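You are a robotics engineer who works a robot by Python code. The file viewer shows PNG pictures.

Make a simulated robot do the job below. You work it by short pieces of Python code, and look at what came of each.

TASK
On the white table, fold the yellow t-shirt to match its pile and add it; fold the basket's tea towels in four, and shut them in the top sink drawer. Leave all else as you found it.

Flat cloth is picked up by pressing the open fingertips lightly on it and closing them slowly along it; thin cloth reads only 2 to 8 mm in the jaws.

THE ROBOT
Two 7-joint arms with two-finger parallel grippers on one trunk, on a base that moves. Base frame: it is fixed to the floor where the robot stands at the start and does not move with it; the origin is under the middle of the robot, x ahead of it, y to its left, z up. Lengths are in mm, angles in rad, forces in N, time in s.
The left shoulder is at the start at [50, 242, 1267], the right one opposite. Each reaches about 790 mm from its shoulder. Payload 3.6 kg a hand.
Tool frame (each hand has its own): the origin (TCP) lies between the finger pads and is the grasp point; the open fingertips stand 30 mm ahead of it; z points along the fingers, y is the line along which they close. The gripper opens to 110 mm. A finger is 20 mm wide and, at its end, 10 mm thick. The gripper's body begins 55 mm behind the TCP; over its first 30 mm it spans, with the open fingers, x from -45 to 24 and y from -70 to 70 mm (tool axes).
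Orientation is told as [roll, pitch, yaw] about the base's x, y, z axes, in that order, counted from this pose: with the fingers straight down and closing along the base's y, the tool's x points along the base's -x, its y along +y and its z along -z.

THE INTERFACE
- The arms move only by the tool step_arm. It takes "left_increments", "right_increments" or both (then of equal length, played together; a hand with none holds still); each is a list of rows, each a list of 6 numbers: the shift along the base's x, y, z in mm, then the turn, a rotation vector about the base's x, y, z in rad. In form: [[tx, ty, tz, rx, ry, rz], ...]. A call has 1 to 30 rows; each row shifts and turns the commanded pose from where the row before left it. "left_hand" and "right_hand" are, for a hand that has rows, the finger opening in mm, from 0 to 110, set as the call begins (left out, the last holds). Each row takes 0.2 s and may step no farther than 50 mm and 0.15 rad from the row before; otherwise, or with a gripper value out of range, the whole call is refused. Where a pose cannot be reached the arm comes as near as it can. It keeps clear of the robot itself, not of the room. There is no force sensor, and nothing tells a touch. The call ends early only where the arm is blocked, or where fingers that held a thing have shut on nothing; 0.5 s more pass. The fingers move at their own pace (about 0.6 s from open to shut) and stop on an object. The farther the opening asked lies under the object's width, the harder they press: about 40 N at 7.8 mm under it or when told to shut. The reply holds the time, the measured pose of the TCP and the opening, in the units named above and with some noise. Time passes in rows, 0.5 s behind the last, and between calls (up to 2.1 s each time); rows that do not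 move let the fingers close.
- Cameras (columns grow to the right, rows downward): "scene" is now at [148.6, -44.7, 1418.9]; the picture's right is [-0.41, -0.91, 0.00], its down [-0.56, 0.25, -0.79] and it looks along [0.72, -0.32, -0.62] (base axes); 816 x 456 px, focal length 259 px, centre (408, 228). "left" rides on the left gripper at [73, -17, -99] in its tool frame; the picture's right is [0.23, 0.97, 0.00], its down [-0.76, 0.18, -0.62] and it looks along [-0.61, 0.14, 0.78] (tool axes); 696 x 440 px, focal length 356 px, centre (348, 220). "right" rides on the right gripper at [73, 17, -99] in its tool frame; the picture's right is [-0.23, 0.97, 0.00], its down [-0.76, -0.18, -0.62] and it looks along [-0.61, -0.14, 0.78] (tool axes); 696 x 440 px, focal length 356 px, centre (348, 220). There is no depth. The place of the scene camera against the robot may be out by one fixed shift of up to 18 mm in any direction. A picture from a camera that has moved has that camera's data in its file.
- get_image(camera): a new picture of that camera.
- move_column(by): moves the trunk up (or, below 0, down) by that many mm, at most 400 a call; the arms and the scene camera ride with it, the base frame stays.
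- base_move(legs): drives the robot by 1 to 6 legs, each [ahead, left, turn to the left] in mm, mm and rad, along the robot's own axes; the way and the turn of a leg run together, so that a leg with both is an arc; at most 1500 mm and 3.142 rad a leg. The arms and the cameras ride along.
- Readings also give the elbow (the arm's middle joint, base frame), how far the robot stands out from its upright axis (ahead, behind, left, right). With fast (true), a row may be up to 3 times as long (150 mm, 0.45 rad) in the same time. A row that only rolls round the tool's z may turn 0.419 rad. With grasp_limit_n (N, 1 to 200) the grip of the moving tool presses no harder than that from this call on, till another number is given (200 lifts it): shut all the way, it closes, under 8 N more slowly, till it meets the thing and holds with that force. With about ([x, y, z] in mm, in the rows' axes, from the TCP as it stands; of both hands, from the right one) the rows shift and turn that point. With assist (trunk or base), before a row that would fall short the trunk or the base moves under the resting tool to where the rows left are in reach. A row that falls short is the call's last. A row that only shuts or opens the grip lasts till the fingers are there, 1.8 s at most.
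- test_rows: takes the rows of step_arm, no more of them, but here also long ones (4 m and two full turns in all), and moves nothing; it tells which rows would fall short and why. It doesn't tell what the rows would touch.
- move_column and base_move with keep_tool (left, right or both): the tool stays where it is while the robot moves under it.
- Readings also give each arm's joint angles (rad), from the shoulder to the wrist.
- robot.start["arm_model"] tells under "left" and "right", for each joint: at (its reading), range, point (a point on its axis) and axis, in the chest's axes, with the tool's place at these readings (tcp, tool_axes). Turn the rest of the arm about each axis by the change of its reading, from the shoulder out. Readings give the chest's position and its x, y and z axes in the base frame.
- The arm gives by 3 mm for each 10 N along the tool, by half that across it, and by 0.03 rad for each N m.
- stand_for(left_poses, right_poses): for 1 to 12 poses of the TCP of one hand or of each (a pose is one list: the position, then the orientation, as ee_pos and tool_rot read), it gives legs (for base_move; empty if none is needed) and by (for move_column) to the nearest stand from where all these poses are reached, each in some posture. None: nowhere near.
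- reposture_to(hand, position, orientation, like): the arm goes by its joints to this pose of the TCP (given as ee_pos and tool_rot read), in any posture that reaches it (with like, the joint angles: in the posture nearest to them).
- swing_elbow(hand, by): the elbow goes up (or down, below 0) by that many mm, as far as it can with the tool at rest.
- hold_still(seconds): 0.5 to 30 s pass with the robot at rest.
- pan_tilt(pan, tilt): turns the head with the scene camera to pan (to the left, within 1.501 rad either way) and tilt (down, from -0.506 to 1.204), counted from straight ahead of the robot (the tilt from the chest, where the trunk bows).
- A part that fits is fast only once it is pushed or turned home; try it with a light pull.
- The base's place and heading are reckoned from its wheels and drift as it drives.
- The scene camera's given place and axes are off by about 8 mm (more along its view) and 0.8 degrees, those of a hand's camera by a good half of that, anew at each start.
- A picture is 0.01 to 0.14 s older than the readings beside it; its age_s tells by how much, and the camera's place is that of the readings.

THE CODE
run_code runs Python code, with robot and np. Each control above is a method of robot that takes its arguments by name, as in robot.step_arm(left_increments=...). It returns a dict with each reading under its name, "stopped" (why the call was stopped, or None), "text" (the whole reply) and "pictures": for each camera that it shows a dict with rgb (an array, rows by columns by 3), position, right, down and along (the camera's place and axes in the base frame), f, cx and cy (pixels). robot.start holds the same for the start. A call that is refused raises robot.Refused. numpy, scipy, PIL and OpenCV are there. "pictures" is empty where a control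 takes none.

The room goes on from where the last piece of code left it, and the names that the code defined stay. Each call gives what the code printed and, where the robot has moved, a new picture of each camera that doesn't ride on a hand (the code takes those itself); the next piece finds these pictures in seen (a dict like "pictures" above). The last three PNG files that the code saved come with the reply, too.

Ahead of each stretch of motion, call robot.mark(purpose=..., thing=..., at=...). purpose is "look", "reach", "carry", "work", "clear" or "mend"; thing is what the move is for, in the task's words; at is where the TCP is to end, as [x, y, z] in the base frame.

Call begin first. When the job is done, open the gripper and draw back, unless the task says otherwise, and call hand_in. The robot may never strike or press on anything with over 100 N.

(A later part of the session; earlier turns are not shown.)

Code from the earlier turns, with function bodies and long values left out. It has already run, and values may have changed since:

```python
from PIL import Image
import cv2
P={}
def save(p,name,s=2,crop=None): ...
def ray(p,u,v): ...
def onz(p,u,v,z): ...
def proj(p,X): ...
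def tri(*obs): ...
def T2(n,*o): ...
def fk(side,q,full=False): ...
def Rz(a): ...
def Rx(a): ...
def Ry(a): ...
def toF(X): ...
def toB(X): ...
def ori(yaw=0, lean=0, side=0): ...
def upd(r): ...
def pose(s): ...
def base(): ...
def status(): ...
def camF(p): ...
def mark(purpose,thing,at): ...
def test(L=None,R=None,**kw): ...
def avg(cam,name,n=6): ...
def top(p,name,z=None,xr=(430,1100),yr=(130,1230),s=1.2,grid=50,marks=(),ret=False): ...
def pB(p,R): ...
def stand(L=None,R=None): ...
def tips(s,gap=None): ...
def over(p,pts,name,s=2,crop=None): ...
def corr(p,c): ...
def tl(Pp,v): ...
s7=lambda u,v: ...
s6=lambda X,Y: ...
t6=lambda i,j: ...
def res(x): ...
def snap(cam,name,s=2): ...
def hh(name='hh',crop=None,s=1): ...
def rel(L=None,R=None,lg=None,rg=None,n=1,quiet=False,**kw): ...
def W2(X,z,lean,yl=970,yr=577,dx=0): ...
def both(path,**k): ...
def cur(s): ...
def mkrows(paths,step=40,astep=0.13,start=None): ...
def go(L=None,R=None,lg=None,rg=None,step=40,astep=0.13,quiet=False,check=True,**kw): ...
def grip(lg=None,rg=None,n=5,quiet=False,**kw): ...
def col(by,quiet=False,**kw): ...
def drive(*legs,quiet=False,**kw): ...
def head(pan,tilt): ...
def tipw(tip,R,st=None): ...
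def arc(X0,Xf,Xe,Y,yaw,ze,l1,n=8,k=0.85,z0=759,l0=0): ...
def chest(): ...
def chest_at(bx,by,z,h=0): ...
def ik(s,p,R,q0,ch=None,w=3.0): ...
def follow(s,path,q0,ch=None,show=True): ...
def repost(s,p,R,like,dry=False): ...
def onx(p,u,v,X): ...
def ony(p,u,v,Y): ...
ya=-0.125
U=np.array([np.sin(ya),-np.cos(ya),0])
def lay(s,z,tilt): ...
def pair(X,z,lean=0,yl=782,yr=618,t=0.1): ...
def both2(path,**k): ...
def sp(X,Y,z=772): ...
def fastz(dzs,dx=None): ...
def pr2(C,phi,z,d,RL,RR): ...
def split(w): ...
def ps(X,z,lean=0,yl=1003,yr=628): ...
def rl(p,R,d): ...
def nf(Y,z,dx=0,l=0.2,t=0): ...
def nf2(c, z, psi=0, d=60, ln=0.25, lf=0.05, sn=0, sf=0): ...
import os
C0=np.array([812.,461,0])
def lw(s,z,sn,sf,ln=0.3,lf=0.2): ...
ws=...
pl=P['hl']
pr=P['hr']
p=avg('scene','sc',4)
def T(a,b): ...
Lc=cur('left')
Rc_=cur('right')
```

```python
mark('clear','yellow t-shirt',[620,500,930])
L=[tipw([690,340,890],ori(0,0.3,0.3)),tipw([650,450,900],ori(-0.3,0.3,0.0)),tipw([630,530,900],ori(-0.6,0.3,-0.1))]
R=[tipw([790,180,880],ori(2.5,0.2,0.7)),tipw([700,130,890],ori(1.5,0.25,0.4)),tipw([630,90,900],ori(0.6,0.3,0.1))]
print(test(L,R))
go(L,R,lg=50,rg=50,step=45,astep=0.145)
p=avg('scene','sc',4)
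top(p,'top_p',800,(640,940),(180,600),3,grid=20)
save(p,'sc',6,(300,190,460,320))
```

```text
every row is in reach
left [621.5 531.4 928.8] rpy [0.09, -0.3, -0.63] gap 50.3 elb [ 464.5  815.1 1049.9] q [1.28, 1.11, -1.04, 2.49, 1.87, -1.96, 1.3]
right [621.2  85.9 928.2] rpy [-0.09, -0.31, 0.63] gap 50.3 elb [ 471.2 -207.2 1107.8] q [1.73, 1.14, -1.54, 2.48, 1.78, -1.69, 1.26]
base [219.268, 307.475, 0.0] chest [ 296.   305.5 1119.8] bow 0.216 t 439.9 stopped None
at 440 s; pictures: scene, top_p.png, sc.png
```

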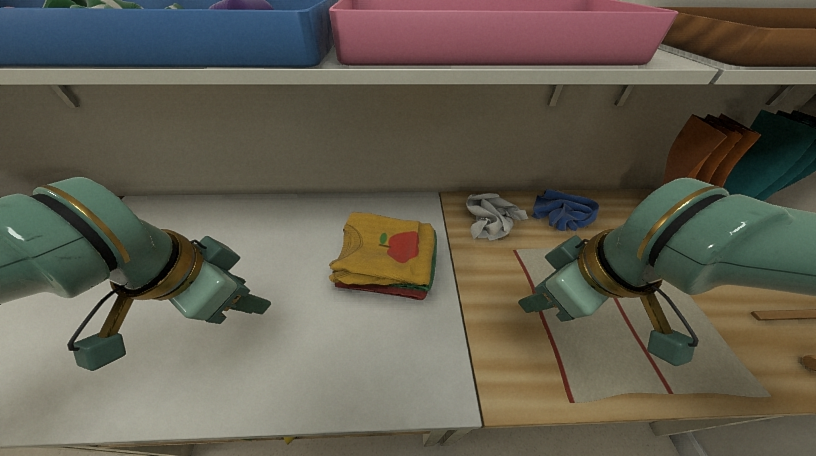

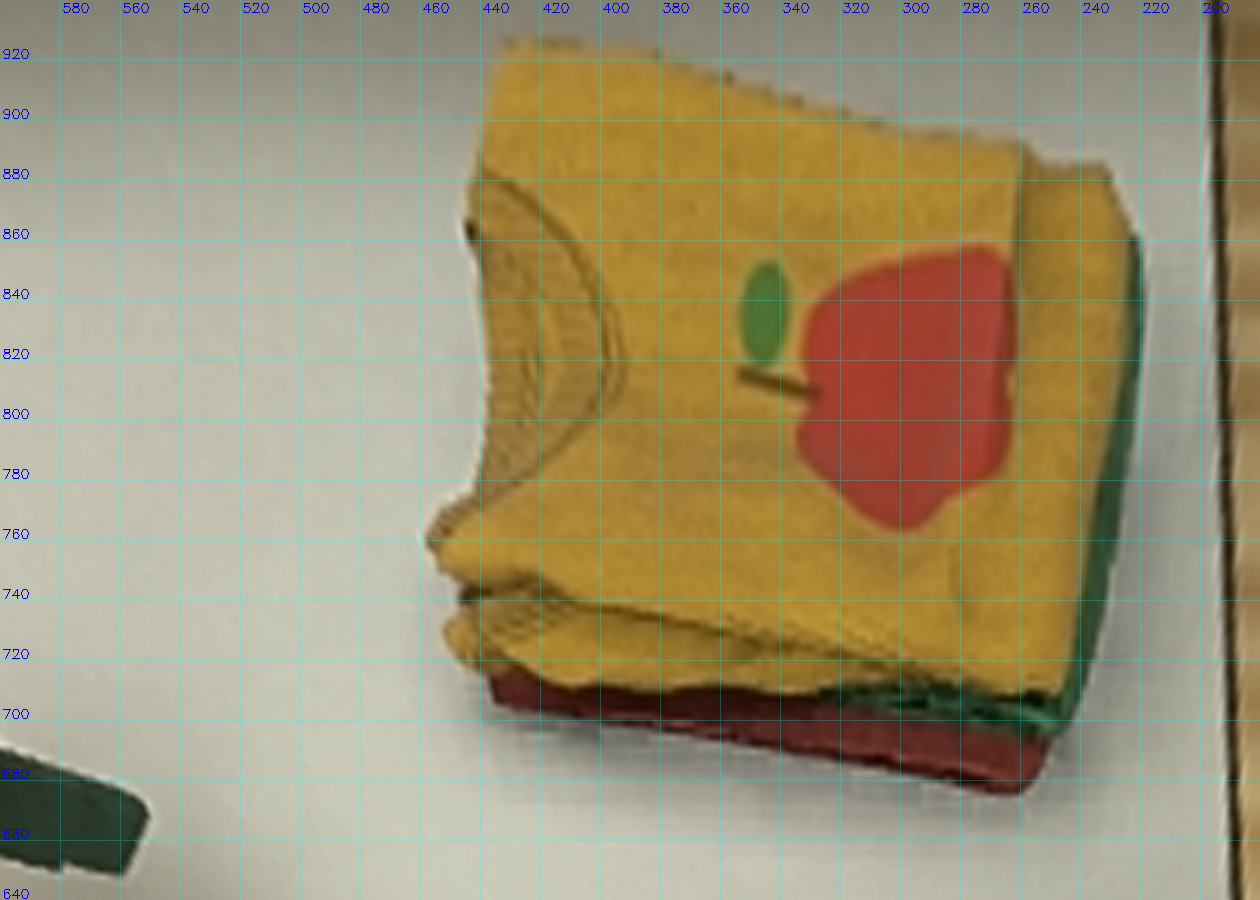

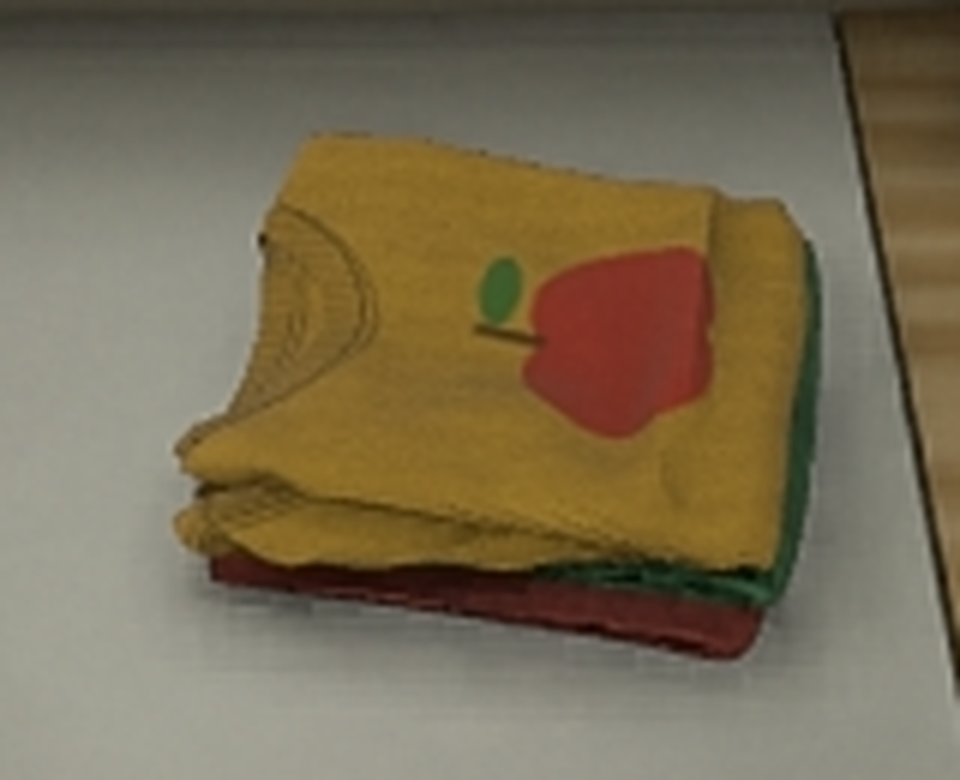

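```python
pl=P['hl'];pr=P['hr'];p=P['sc']
def S(u,v): return (p,300+u/6,190+v/6)
def Lp(u,v): return (pl,u/1.3,v/1.3)
def Rp(u,v): return (pr,(u-905)/1.3,v/1.3)
print('leaf',tri(S(501,289),Lp(499,212),Rp(1302,194)))
print('stalk tip',tri(S(476,329),Lp(520,192)))
print('near shoulder',tri(S(185,465),Lp(680,95)))
print('far shoulder',tri(S(310,135),Rp(1205,75)))
print('far fold corner',tri(S(780,203),Rp(1458,122),Lp(342,301)))
print('near fold corner',tri(S(770,565),Lp(395,52),Rp(1410,380)))
```

```text
leaf (array([819.6, 343.3, 819.6]), [array([-0.1, -0.3]), array([-2.5, -1.8]), array([-2.5,  1. ])])
stalk tip (array([797.8, 350.1, 823.5]), [array([ 0.3, -0.8]), array([ 0.6, -2.2])])
near shoulder (array([736.8, 444.5, 825.3]), [array([ 0.2, -0.9]), array([ 0.7, -2.4])])
far shoulder (array([897.9, 424.5, 821.5]), [array([0.5, 1.2]), array([-3.8, -1.9])])
far fold corner (array([858.7, 232.1, 822.4]), [array([1.2, 0.7]), array([-20.8,  -0.9]), array([-9.5, -3.4])])
near fold corner (array([708.9, 255.2, 814.8]), [array([-3.5, -3.4]), array([14.3,  4.5]), array([19.2,  7.6])])
at 440 s; pictures: none, as the robot has not moved
```

```python
mark('look','tea towels in the basket',[600,1000,1300])
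col(380,quiet=True)
drive([0,470,0])
p=avg('scene','bk',5)
save(p,'bk',2)
```

```text
left [ 626.9  996.1 1307.8] rpy [0.1, -0.3, -0.63] gap 50.3 elb [ 428.6 1263.9 1454.9] q [1.28, 1.03, -1.27, 2.2, 1.8, -1.79, 1.09]
right [ 625.   551.  1307.7] rpy [-0.09, -0.3, 0.63] gap 50.3 elb [ 428.3  278.1 1479. ] q [1.45, 1.02, -1.47, 2.2, 1.78, -1.67, 1.08]
base [223.782, 771.699, -0.007] chest [ 225.1  772.4 1499.4] bow 0.006 t 449.2 stopped None
at 449 s; pictures: scene, bk.png
```

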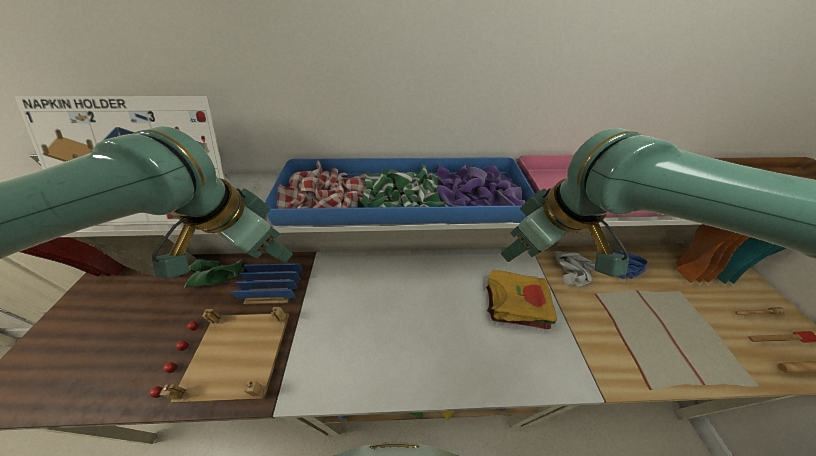

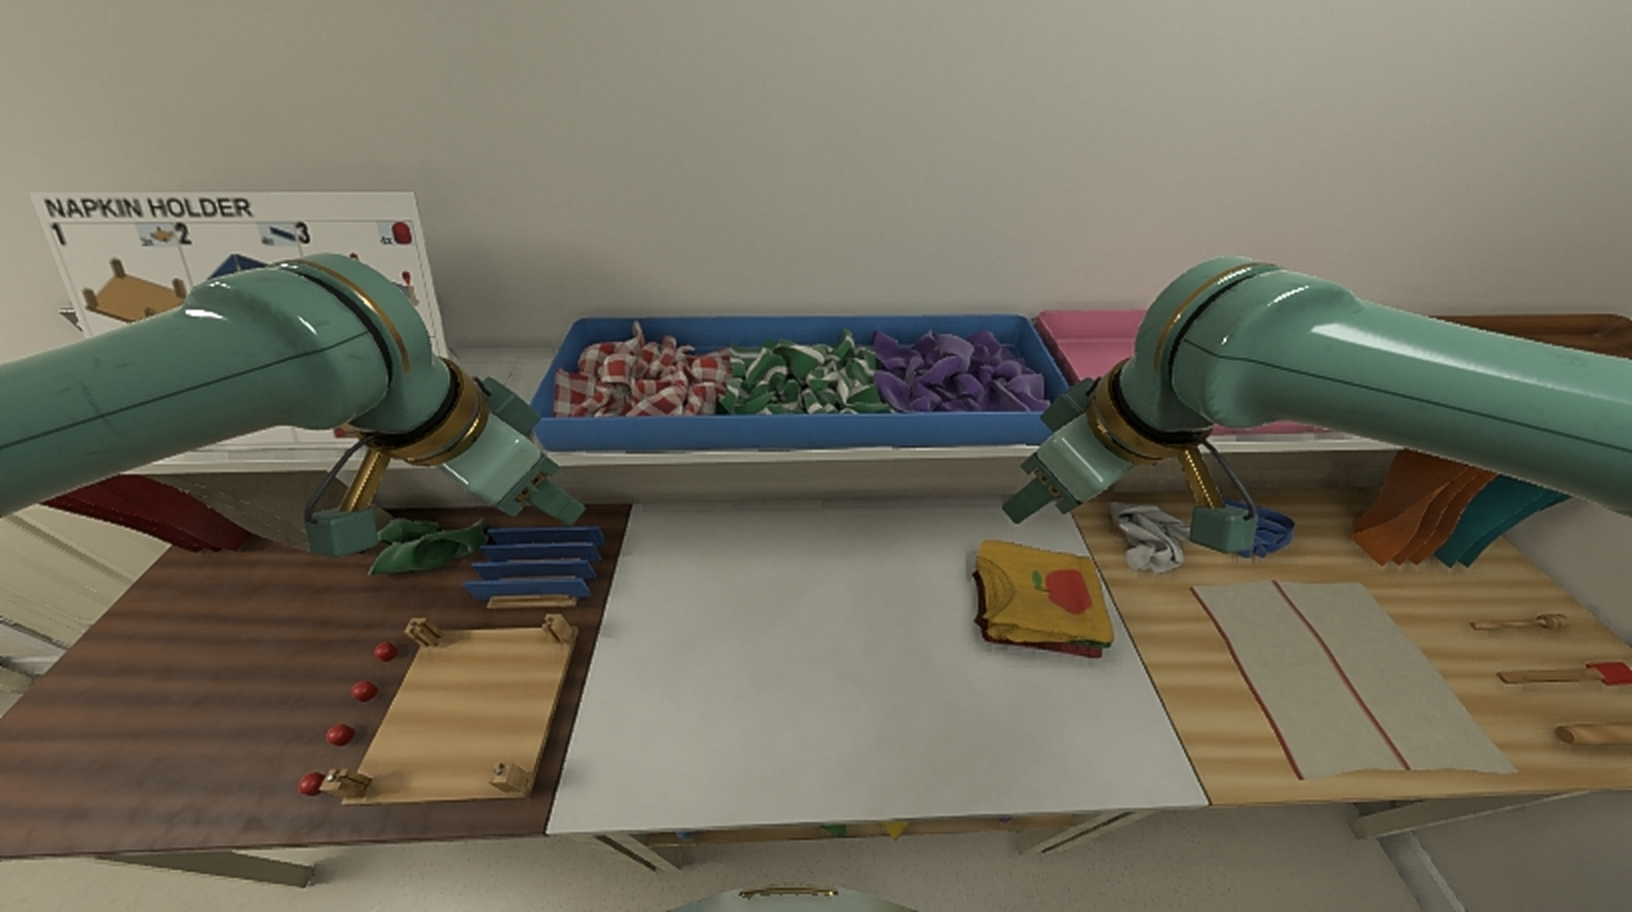

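```python
p=avg('scene','bk',10)
save(p,'bk',7,(265,150,535,230))
top(p,'top_b',1190,(780,1080),(420,1140),2.2,grid=50)
hh(s=1.3)
```

```text
at 449 s; pictures: bk.png, top_b.png, hh.png
```

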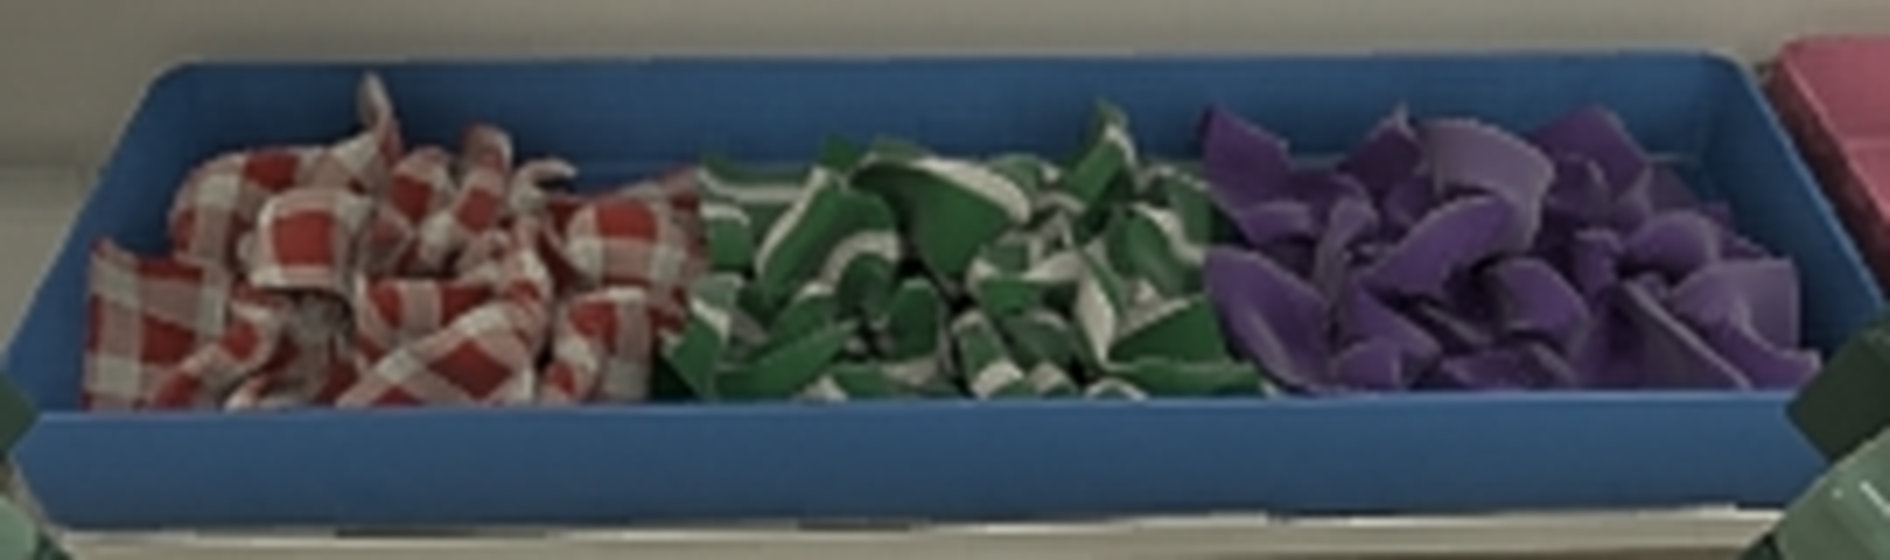

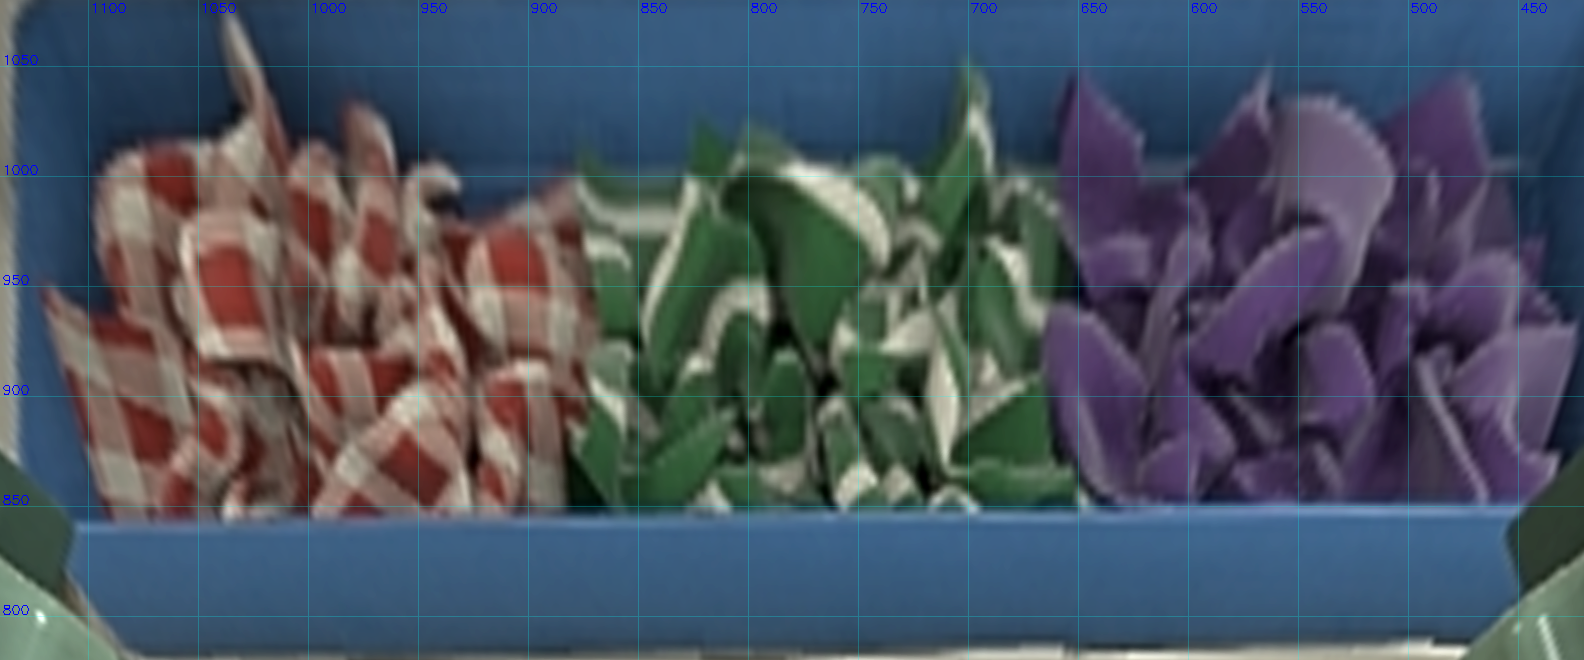

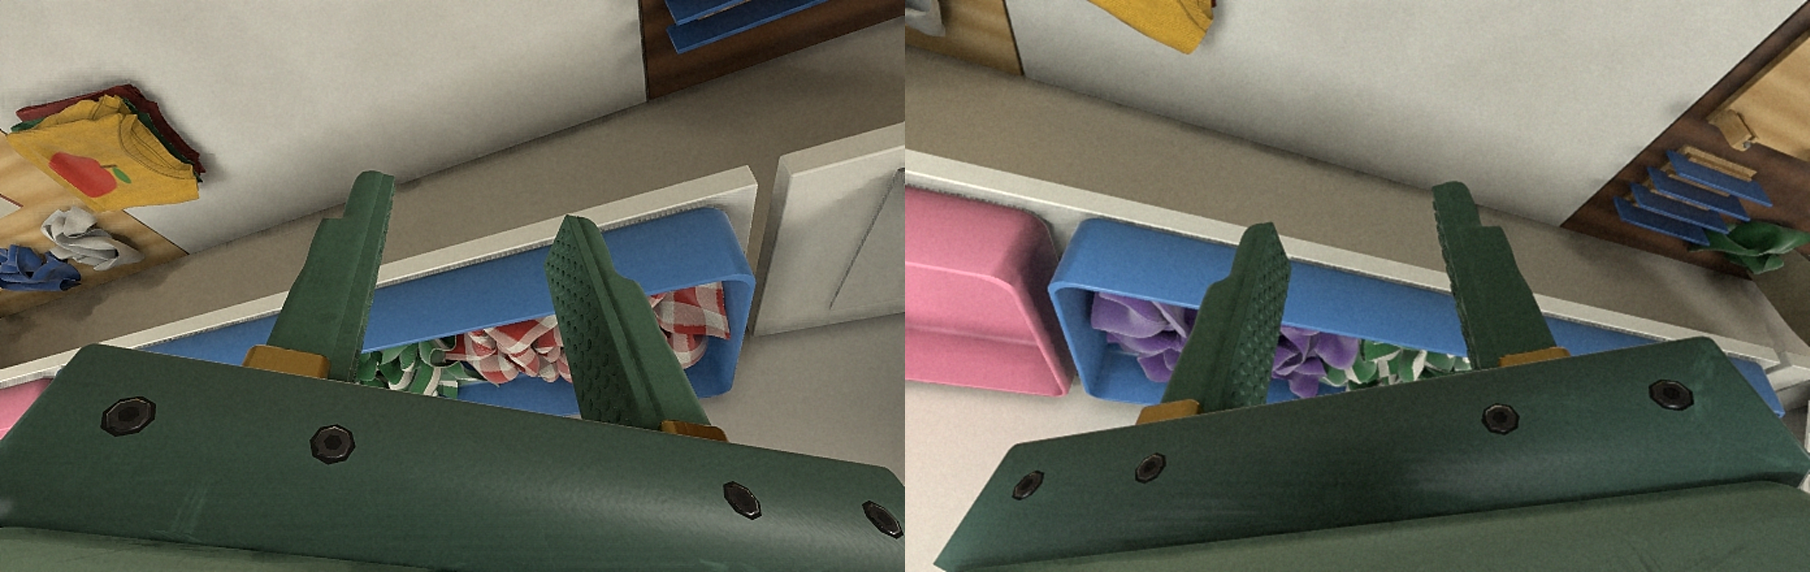

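```python
mark('reach','checked tea towel',[890,1035,1320])
L=[tipw([770,1020,1295],ori(-1.1,0.3,0.0)),tipw([915,1040,1295],ori(-np.pi/2,0.3,0.15))]
R=[tipw([770,560,1295],ori(1.1,0.3,0.0)),tipw([915,570,1295],ori(np.pi/2,0.3,-0.15))]
go(L,R,lg=60,rg=60,step=45)
pl=avg('left','bl1',3);pr=avg('right','br1',3)
save(pl,'bl1',2.4);save(pr,'br1',2.4)
```

```text
Traceback (most recent call last):
  File "code112", line 4, in <module>
    go(L,R,lg=60,rg=60,step=45)
    ~~^^^^^^^^^^^^^^^^^^^^^^^^^
  File "code22", line 24, in go
    if 'every row is in reach' not in t: raise RuntimeError(t)
                                         ^^^^^^^^^^^^^^^^^^^^^
RuntimeError: right hand would fall short: row 2 (row 2: the arm is stretched; short by 9.0 mm and 0.017 rad; no clear posture reaches the last pose from here; it does with the base 100.0 mm ahead and 0.0 to the left; it does with the tool turned by [0.087, 0.506, 0.07] rad about the base axes; with assist the robot looks for a place from which the rows are in reach)
at 449 s; pictures: scene
```

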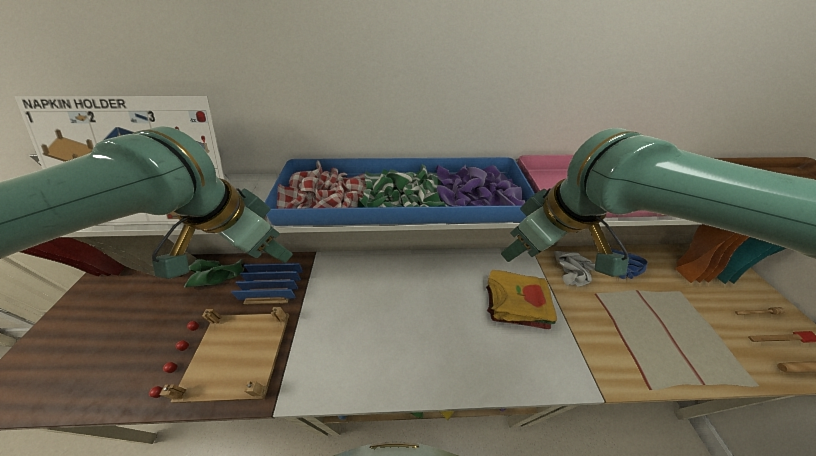

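```python
L=[tipw([770,1020,1295],ori(-1.1,0.35,0.0)),tipw([925,1040,1295],ori(-np.pi/2,0.5,0.15))]
R=[tipw([770,560,1295],ori(1.1,0.35,0.0)),tipw([925,560,1295],ori(np.pi/2,0.5,-0.1))]
go(L,R,lg=60,rg=60,step=45)
pl=avg('left','bl1',3);pr=avg('right','br1',3)
save(pl,'bl1',2.4);save(pr,'br1',2.4)
```

```text
left [ 911.1 1035.1 1320.8] rpy [0.5, 0.13, -1.49] gap 60.4 elb [ 546.4 1094.6 1460.9] q [1.41, 0.36, -1.2, 0.81, 1.35, -1.55, -0.64]
right [ 911.   562.3 1320.7] rpy [-0.5, 0.08, 1.52] gap 60.4 elb [ 550.6  476.6 1475.1] q [1.48, 0.25, -1.34, 0.75, 1.46, -1.48, -0.61]
base [223.704, 771.489, -0.007] chest [ 225.   771.2 1499.4] bow 0.006 t 452.0 stopped None
at 452 s; pictures: scene, bl1.png, br1.png
```

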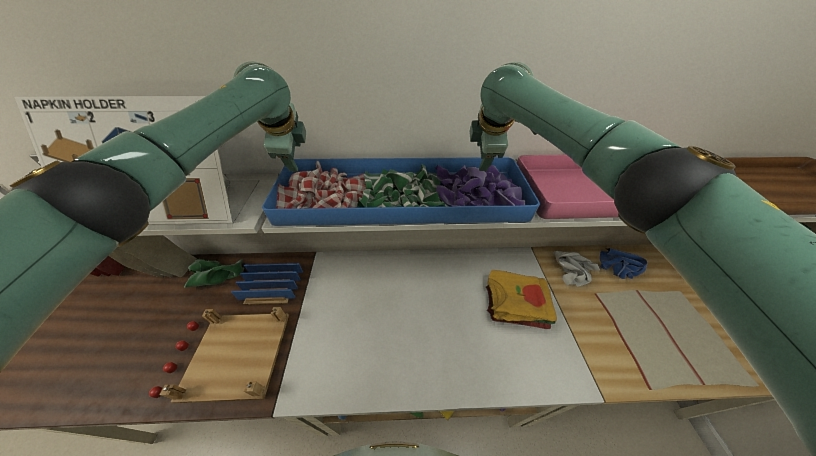

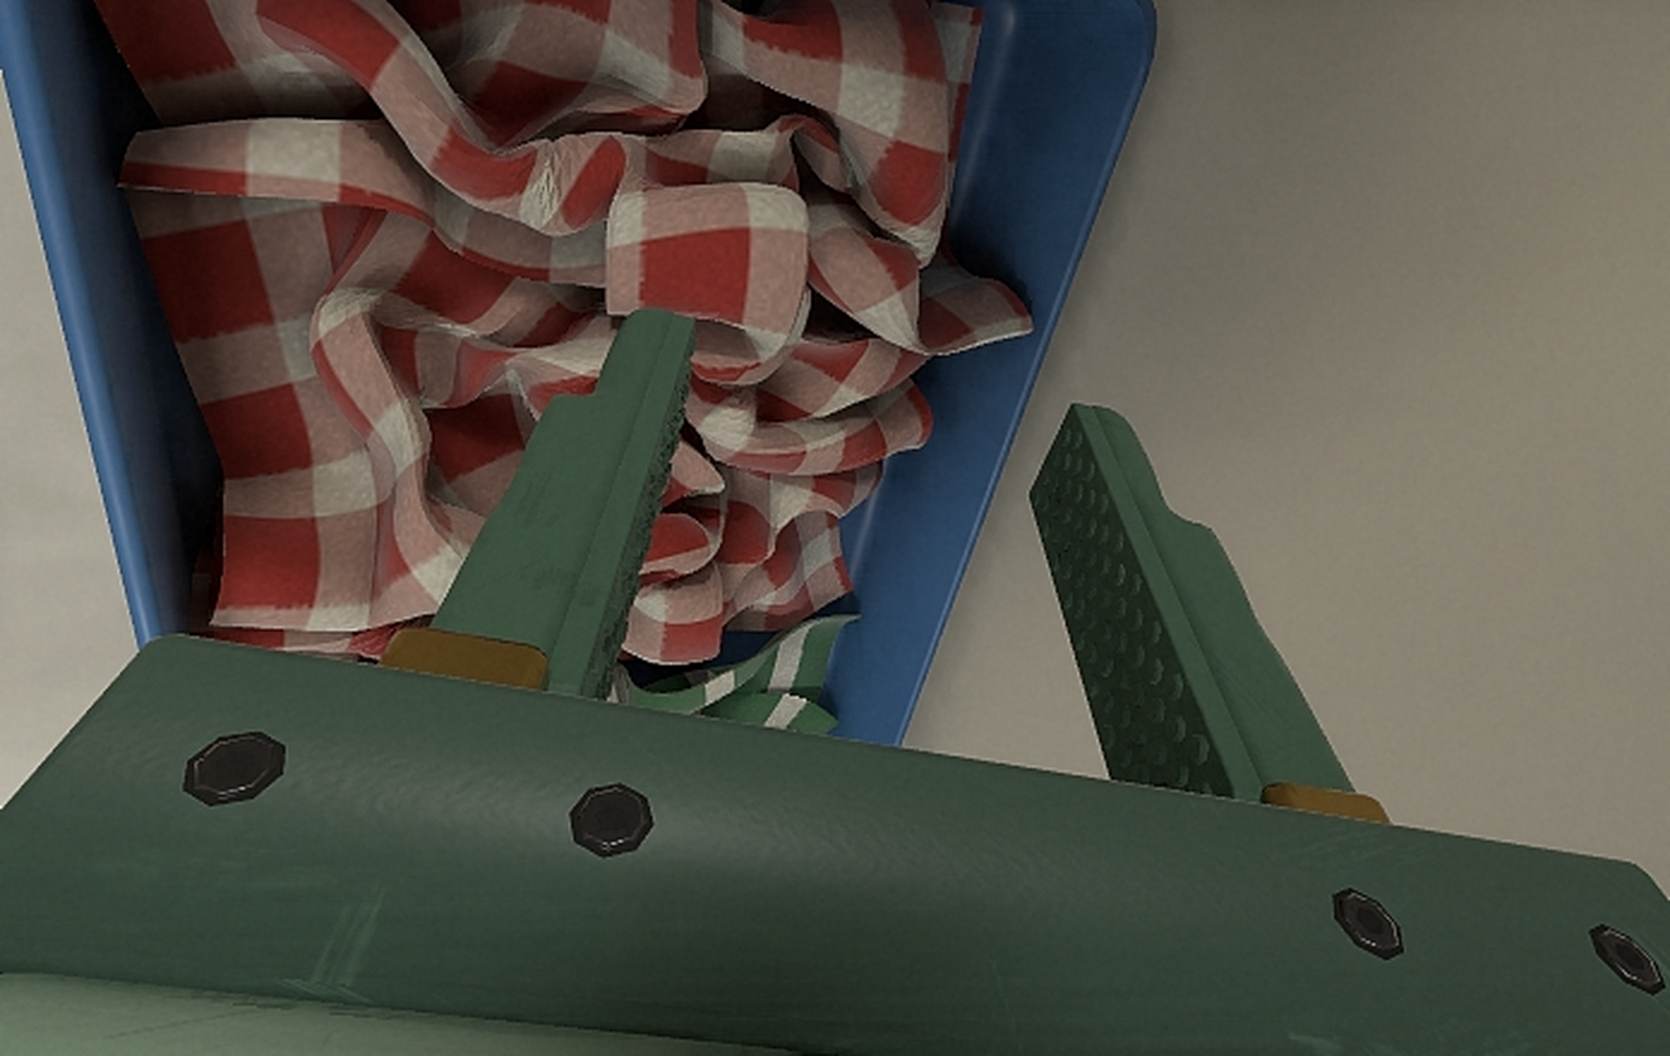

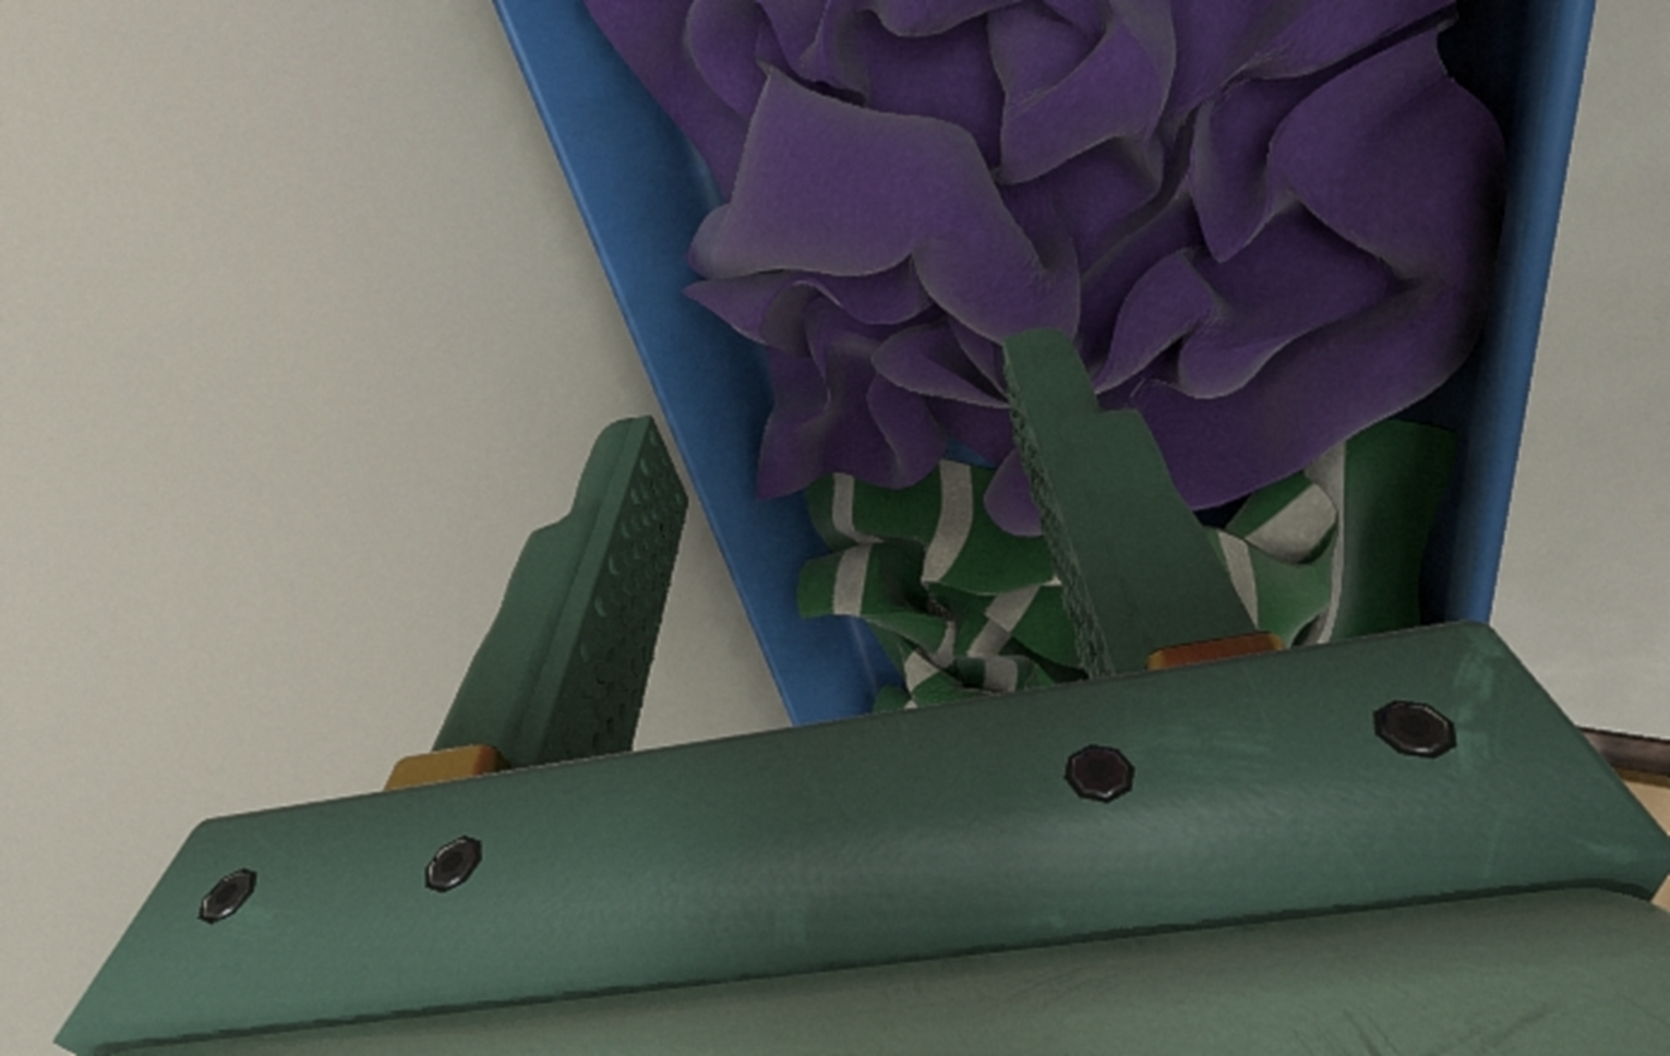

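```python
save(P['bl1'],'x',1); os.remove('x.png')
go(R=[tipw([920,730,1295],ori(np.pi/2,0.55,0.05))],step=45,quiet=True)
pr=avg('right','br2',3);save(pr,'br2',2.4)
go(L=[tipw([915,1085,1295],ori(-np.pi/2,0.5,0.2))],R=[tipw([915,880,1295],ori(np.pi/2,0.6,0.15))],step=45)
pr=avg('right','br3',3);save(pr,'br3',2.4)
pl=avg('left','bl2',3);save(pl,'bl2',2.4)
```

```text
Traceback (most recent call last):
  File "code114", line 4, in <module>
    go(L=[tipw([915,1085,1295],ori(-np.pi/2,0.5,0.2))],R=[tipw([915,880,1295],ori(np.pi/2,0.6,0.15))],step=45)
    ~~^^^^^^^^^^^^^^^^^^^^^^^^^^^^^^^^^^^^^^^^^^^^^^^^^^^^^^^^^^^^^^^^^^^^^^^^^^^^^^^^^^^^^^^^^^^^^^^^^^^^^^^^
  File "code22", line 24, in go
    if 'every row is in reach' not in t: raise RuntimeError(t)
                                         ^^^^^^^^^^^^^^^^^^^^^
RuntimeError: right hand would fall short: row 1 (row 1: the arm is stretched; short by 95.0 mm and 0.07 rad; no clear posture reaches the last pose from here; it does with the base 100.0 mm ahead and 0.0 to the left; with assist the robot looks for a place from which the rows are in reach)
at 454 s; pictures: scene, br2.png
```

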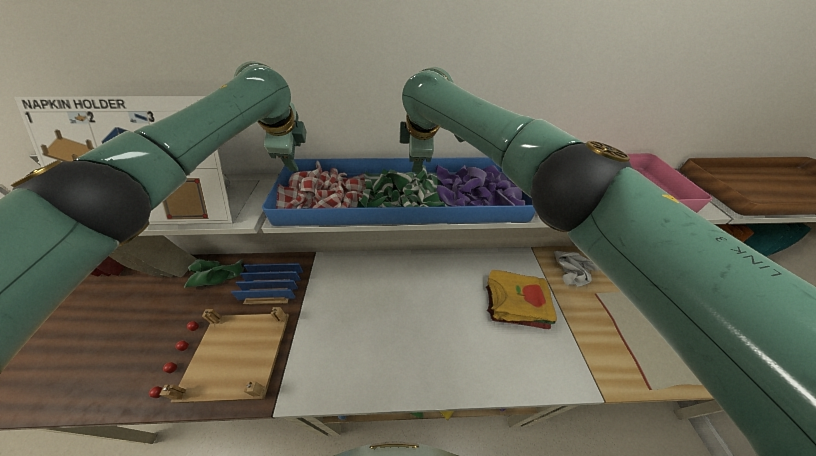

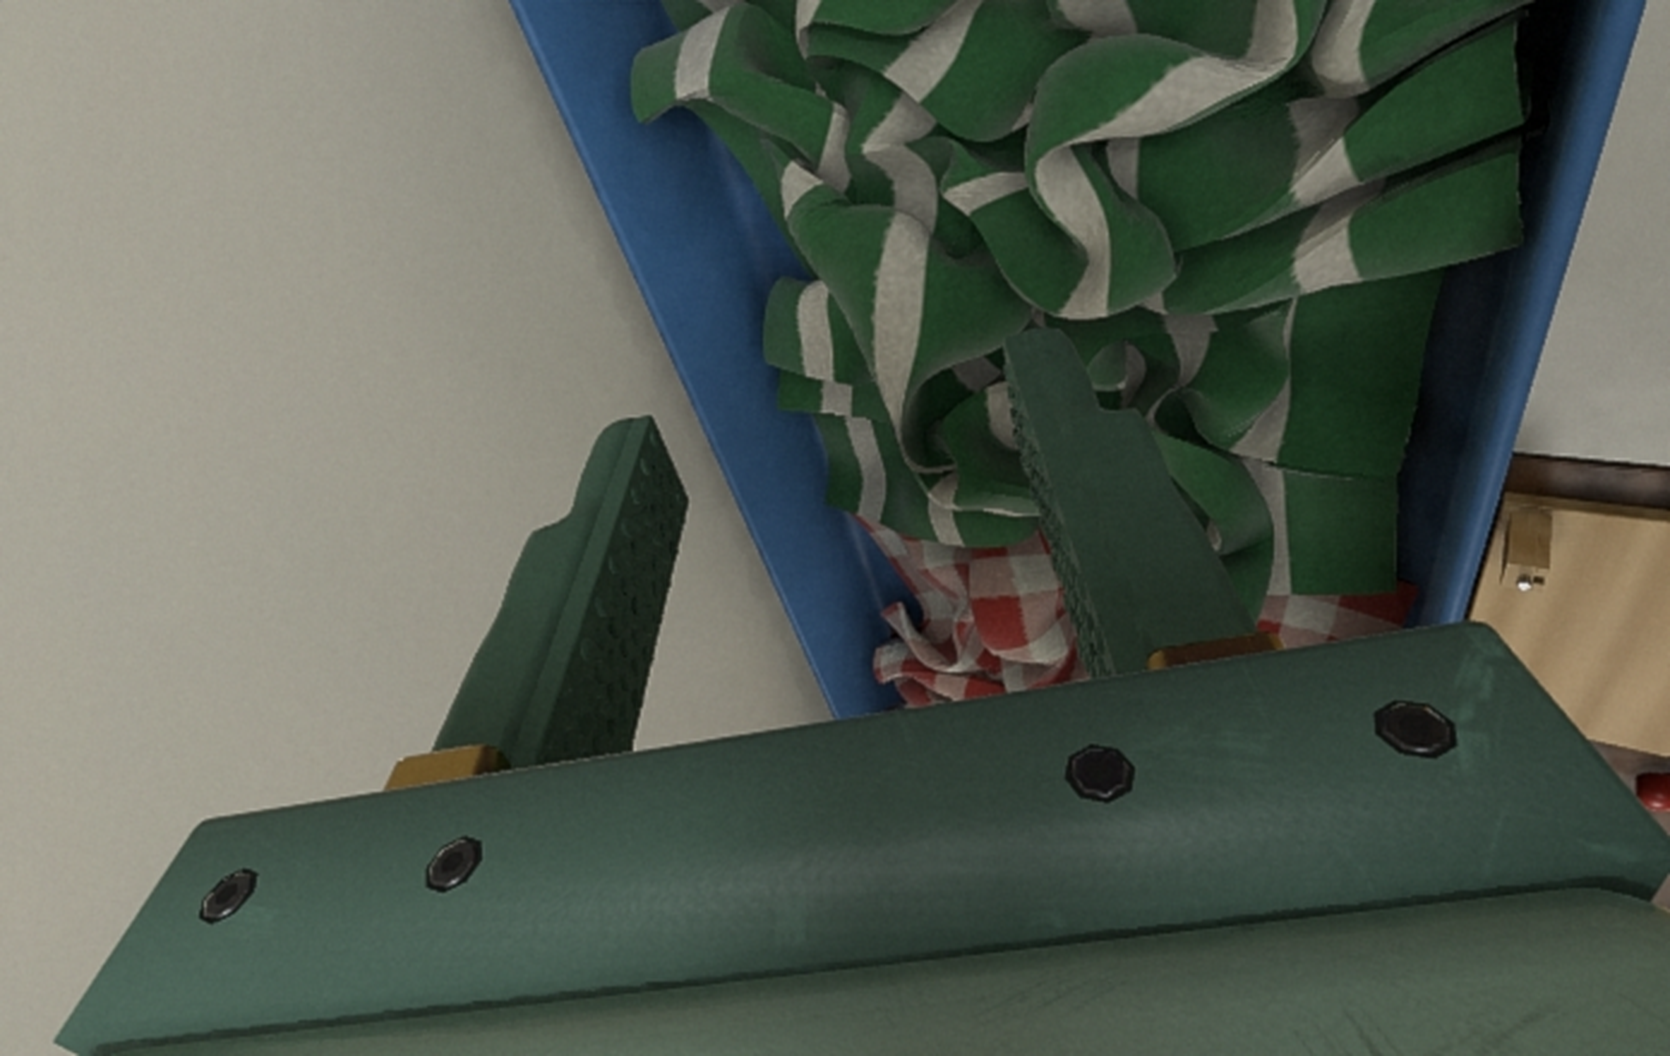

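```python
b1,b2,l1,bk=P['br1'],P['br2'],P['bl1'],P['bk']
def H_(p,u,v,s=2.4): return (p,u/s,v/s)
def K(u,v): return (bk,265+u/7,150+v/7)
print('green loop far',tri(H_(b1,800,612),H_(b2,640,122),K(1105,100)))
print('green far-left corner',tri(H_(b2,828,505),H_(l1,858,617),K(712,152)))
print('red far-right corner',tri(H_(b2,852,514),H_(l1,850,590),K(697,168)))
print('red spike',tri(H_(l1,1032,330),K(372,72)))
for z in (1153,1160,1170): print(z,'gNL',onz(b2,1395/2.4,595/2.4,z).round(),'gNR',onz(b1,1455/2.4,430/2.4,z).round(),'red NR',onz(b2,1417/2.4,583/2.4,z).round(),onz(l1,190/2.4,630/2.4,z).round())
for z in (1200,1210,1220):
    print('rim',z,onz(b2,1625/2.4,10/2.4,z).round(),onz(b2,1455/2.4,615/2.4,z).round(),onz(l1,20/2.4,100/2.4,z).round(),onz(l1,150/2.4,630/2.4,z).round(),onz(bk,265+945/7,150+402/7,z).round(),'back',onz(b2,520/2.4,5/2.4,z).round(),onz(l1,905/2.4,740/2.4,z).round(),onz(bk,265+945/7,150+56/7,z).round())
top(b2,'t1',1160,(800,1060),(640,940),3,grid=20)
top(b1,'t2',1160,(800,1060),(480,780),3,grid=20)
print(b1['position'],b2['position'])
```

```text
green loop far (array([1036.2,  703.2, 1201.1]), [array([-0.5,  1.8]), array([ 0.5, -6.6]), array([-0.8, -0.3])])
green far-left corner (array([1043.7,  882.7, 1169.7]), [array([-1.1, -2.4]), array([-1.7,  1.2]), array([-1.1, -0.3])])
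red far-right corner (array([1039.3,  891.8, 1163.3]), [array([-2.8, -2.9]), array([-3. ,  2.2]), array([-1.8, -0.1])])
red spike (array([1048.2, 1026.1, 1206.8]), [array([0.7, 0.6]), array([-0.1,  0.2])])
1153 gNL [ 827.  889. 1153.] gNR [ 828.  635. 1153.] red NR [ 822.  882. 1153.] [ 818.  905. 1153.]
1160 gNL [ 827.  882. 1160.] gNR [ 828.  631. 1160.] red NR [ 823.  875. 1160.] [ 819.  910. 1160.]
1170 gNL [ 828.  872. 1170.] gNR [ 829.  625. 1170.] red NR [ 823.  865. 1170.] [ 820.  918. 1170.]
rim 1200 [ 821.  702. 1200.] [ 816.  844. 1200.] [ 813. 1051. 1200.] [ 816.  942. 1200.] [ 835.  771. 1200.] back [1070.  674. 1200.] [1067.  835. 1200.] [1073.  772. 1200.]
rim 1210 [ 822.  699. 1210.] [ 817.  834. 1210.] [ 814. 1053. 1210.] [ 817.  949. 1210.] [ 824.  771. 1210.] back [1058.  672. 1210.] [1055.  848. 1210.] [1057.  772. 1210.]
rim 1220 [ 823.  696. 1220.] [ 818.  823. 1220.] [ 816. 1055. 1220.] [ 819.  957. 1220.] [ 813.  770. 1220.] back [1046.  671. 1220.] [1044.  861. 1220.] [1040.  772. 1220.]
[ 845.   494.9 1404.8] [ 839.1  645.9 1391.5]
at 454 s; pictures: t1.png, t2.png
```

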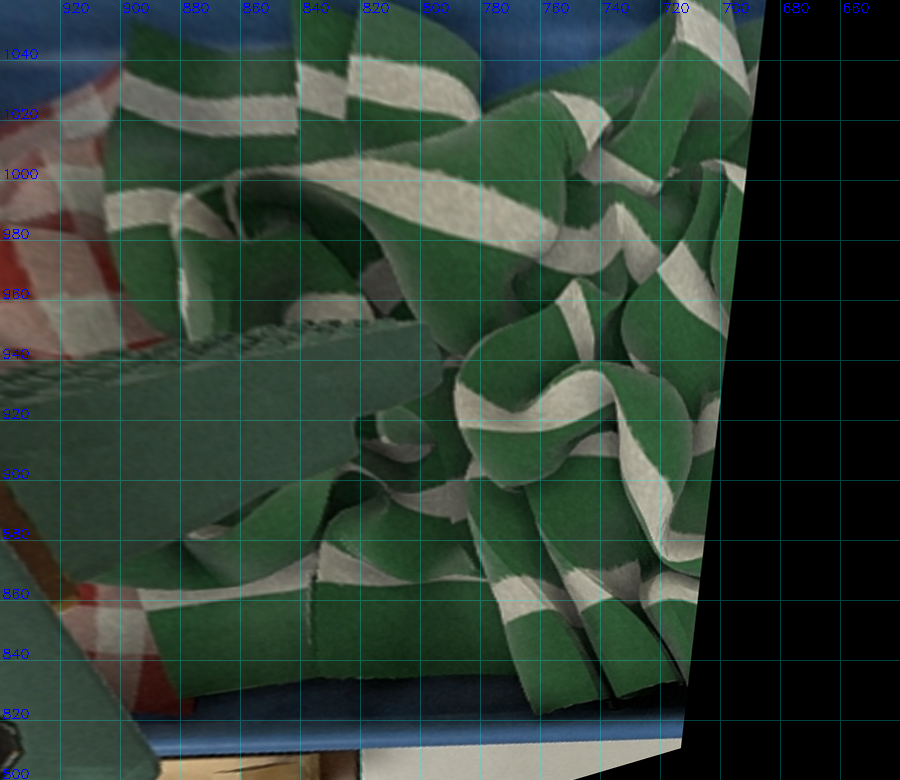

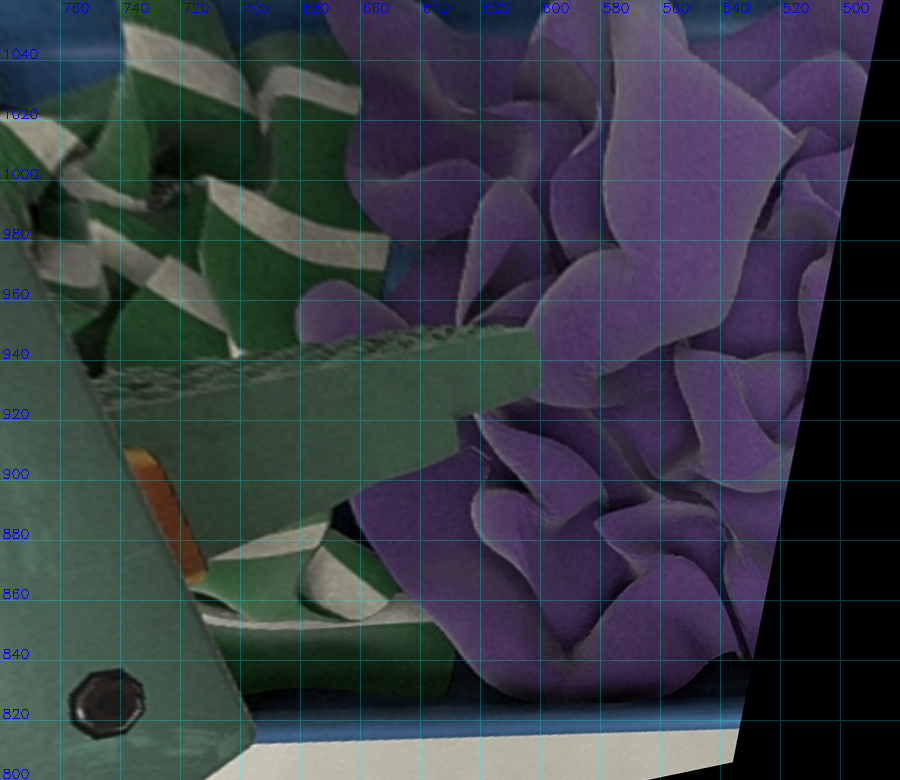

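```python
mark('reach','striped tea towel (its two near corners)',[850,855,1200])
go(L=[tipw([885,935,1290],ori(-np.pi/2,0.42,0.05))],R=[tipw([885,670,1290],ori(np.pi/2,0.42,0.0))],lg=80,rg=80,step=45,quiet=True)
avg('left','gl1',3);avg('right','gr1',3)
go(L=[tipw([865,875,1280],ori(-np.pi/2,0.35,0.05))],R=[tipw([865,625,1280],ori(np.pi/2,0.35,-0.05))],step=45)
avg('left','gl2',3);avg('right','gr2',3)
def sv2(names,name,s=1.4,g=1.3):
    ims=[np.clip(cv2.resize(P[n]['rgb'],None,fx=s,fy=s,interpolation=cv2.INTER_CUBIC)*g,0,255).astype(np.uint8) for n in names]
    Image.fromarray(np.hstack(ims)).save(name+'.png')
sv2(['gl1','gl2'],'gl');sv2(['gr1','gr2'],'gr')
```

```text
left [ 854.7  874.1 1308.8] rpy [0.35, 0.05, -1.55] gap 80.4 elb [ 556.2 1033.2 1454.9] q [1.4, 0.16, -1.22, 0.93, 1.52, -1.79, -0.28]
right [ 854.7  627.  1308.2] rpy [-0.35, 0.05, 1.56] gap 80.2 elb [ 549.7  473.5 1466.9] q [1.45, 0.27, -1.35, 0.99, 1.62, -1.7, -0.34]
base [223.793, 771.6, -0.007] chest [ 225.6  772.1 1499.3] bow 0.006 t 457.1 stopped None
at 457 s; pictures: scene, gl.png, gr.png
```

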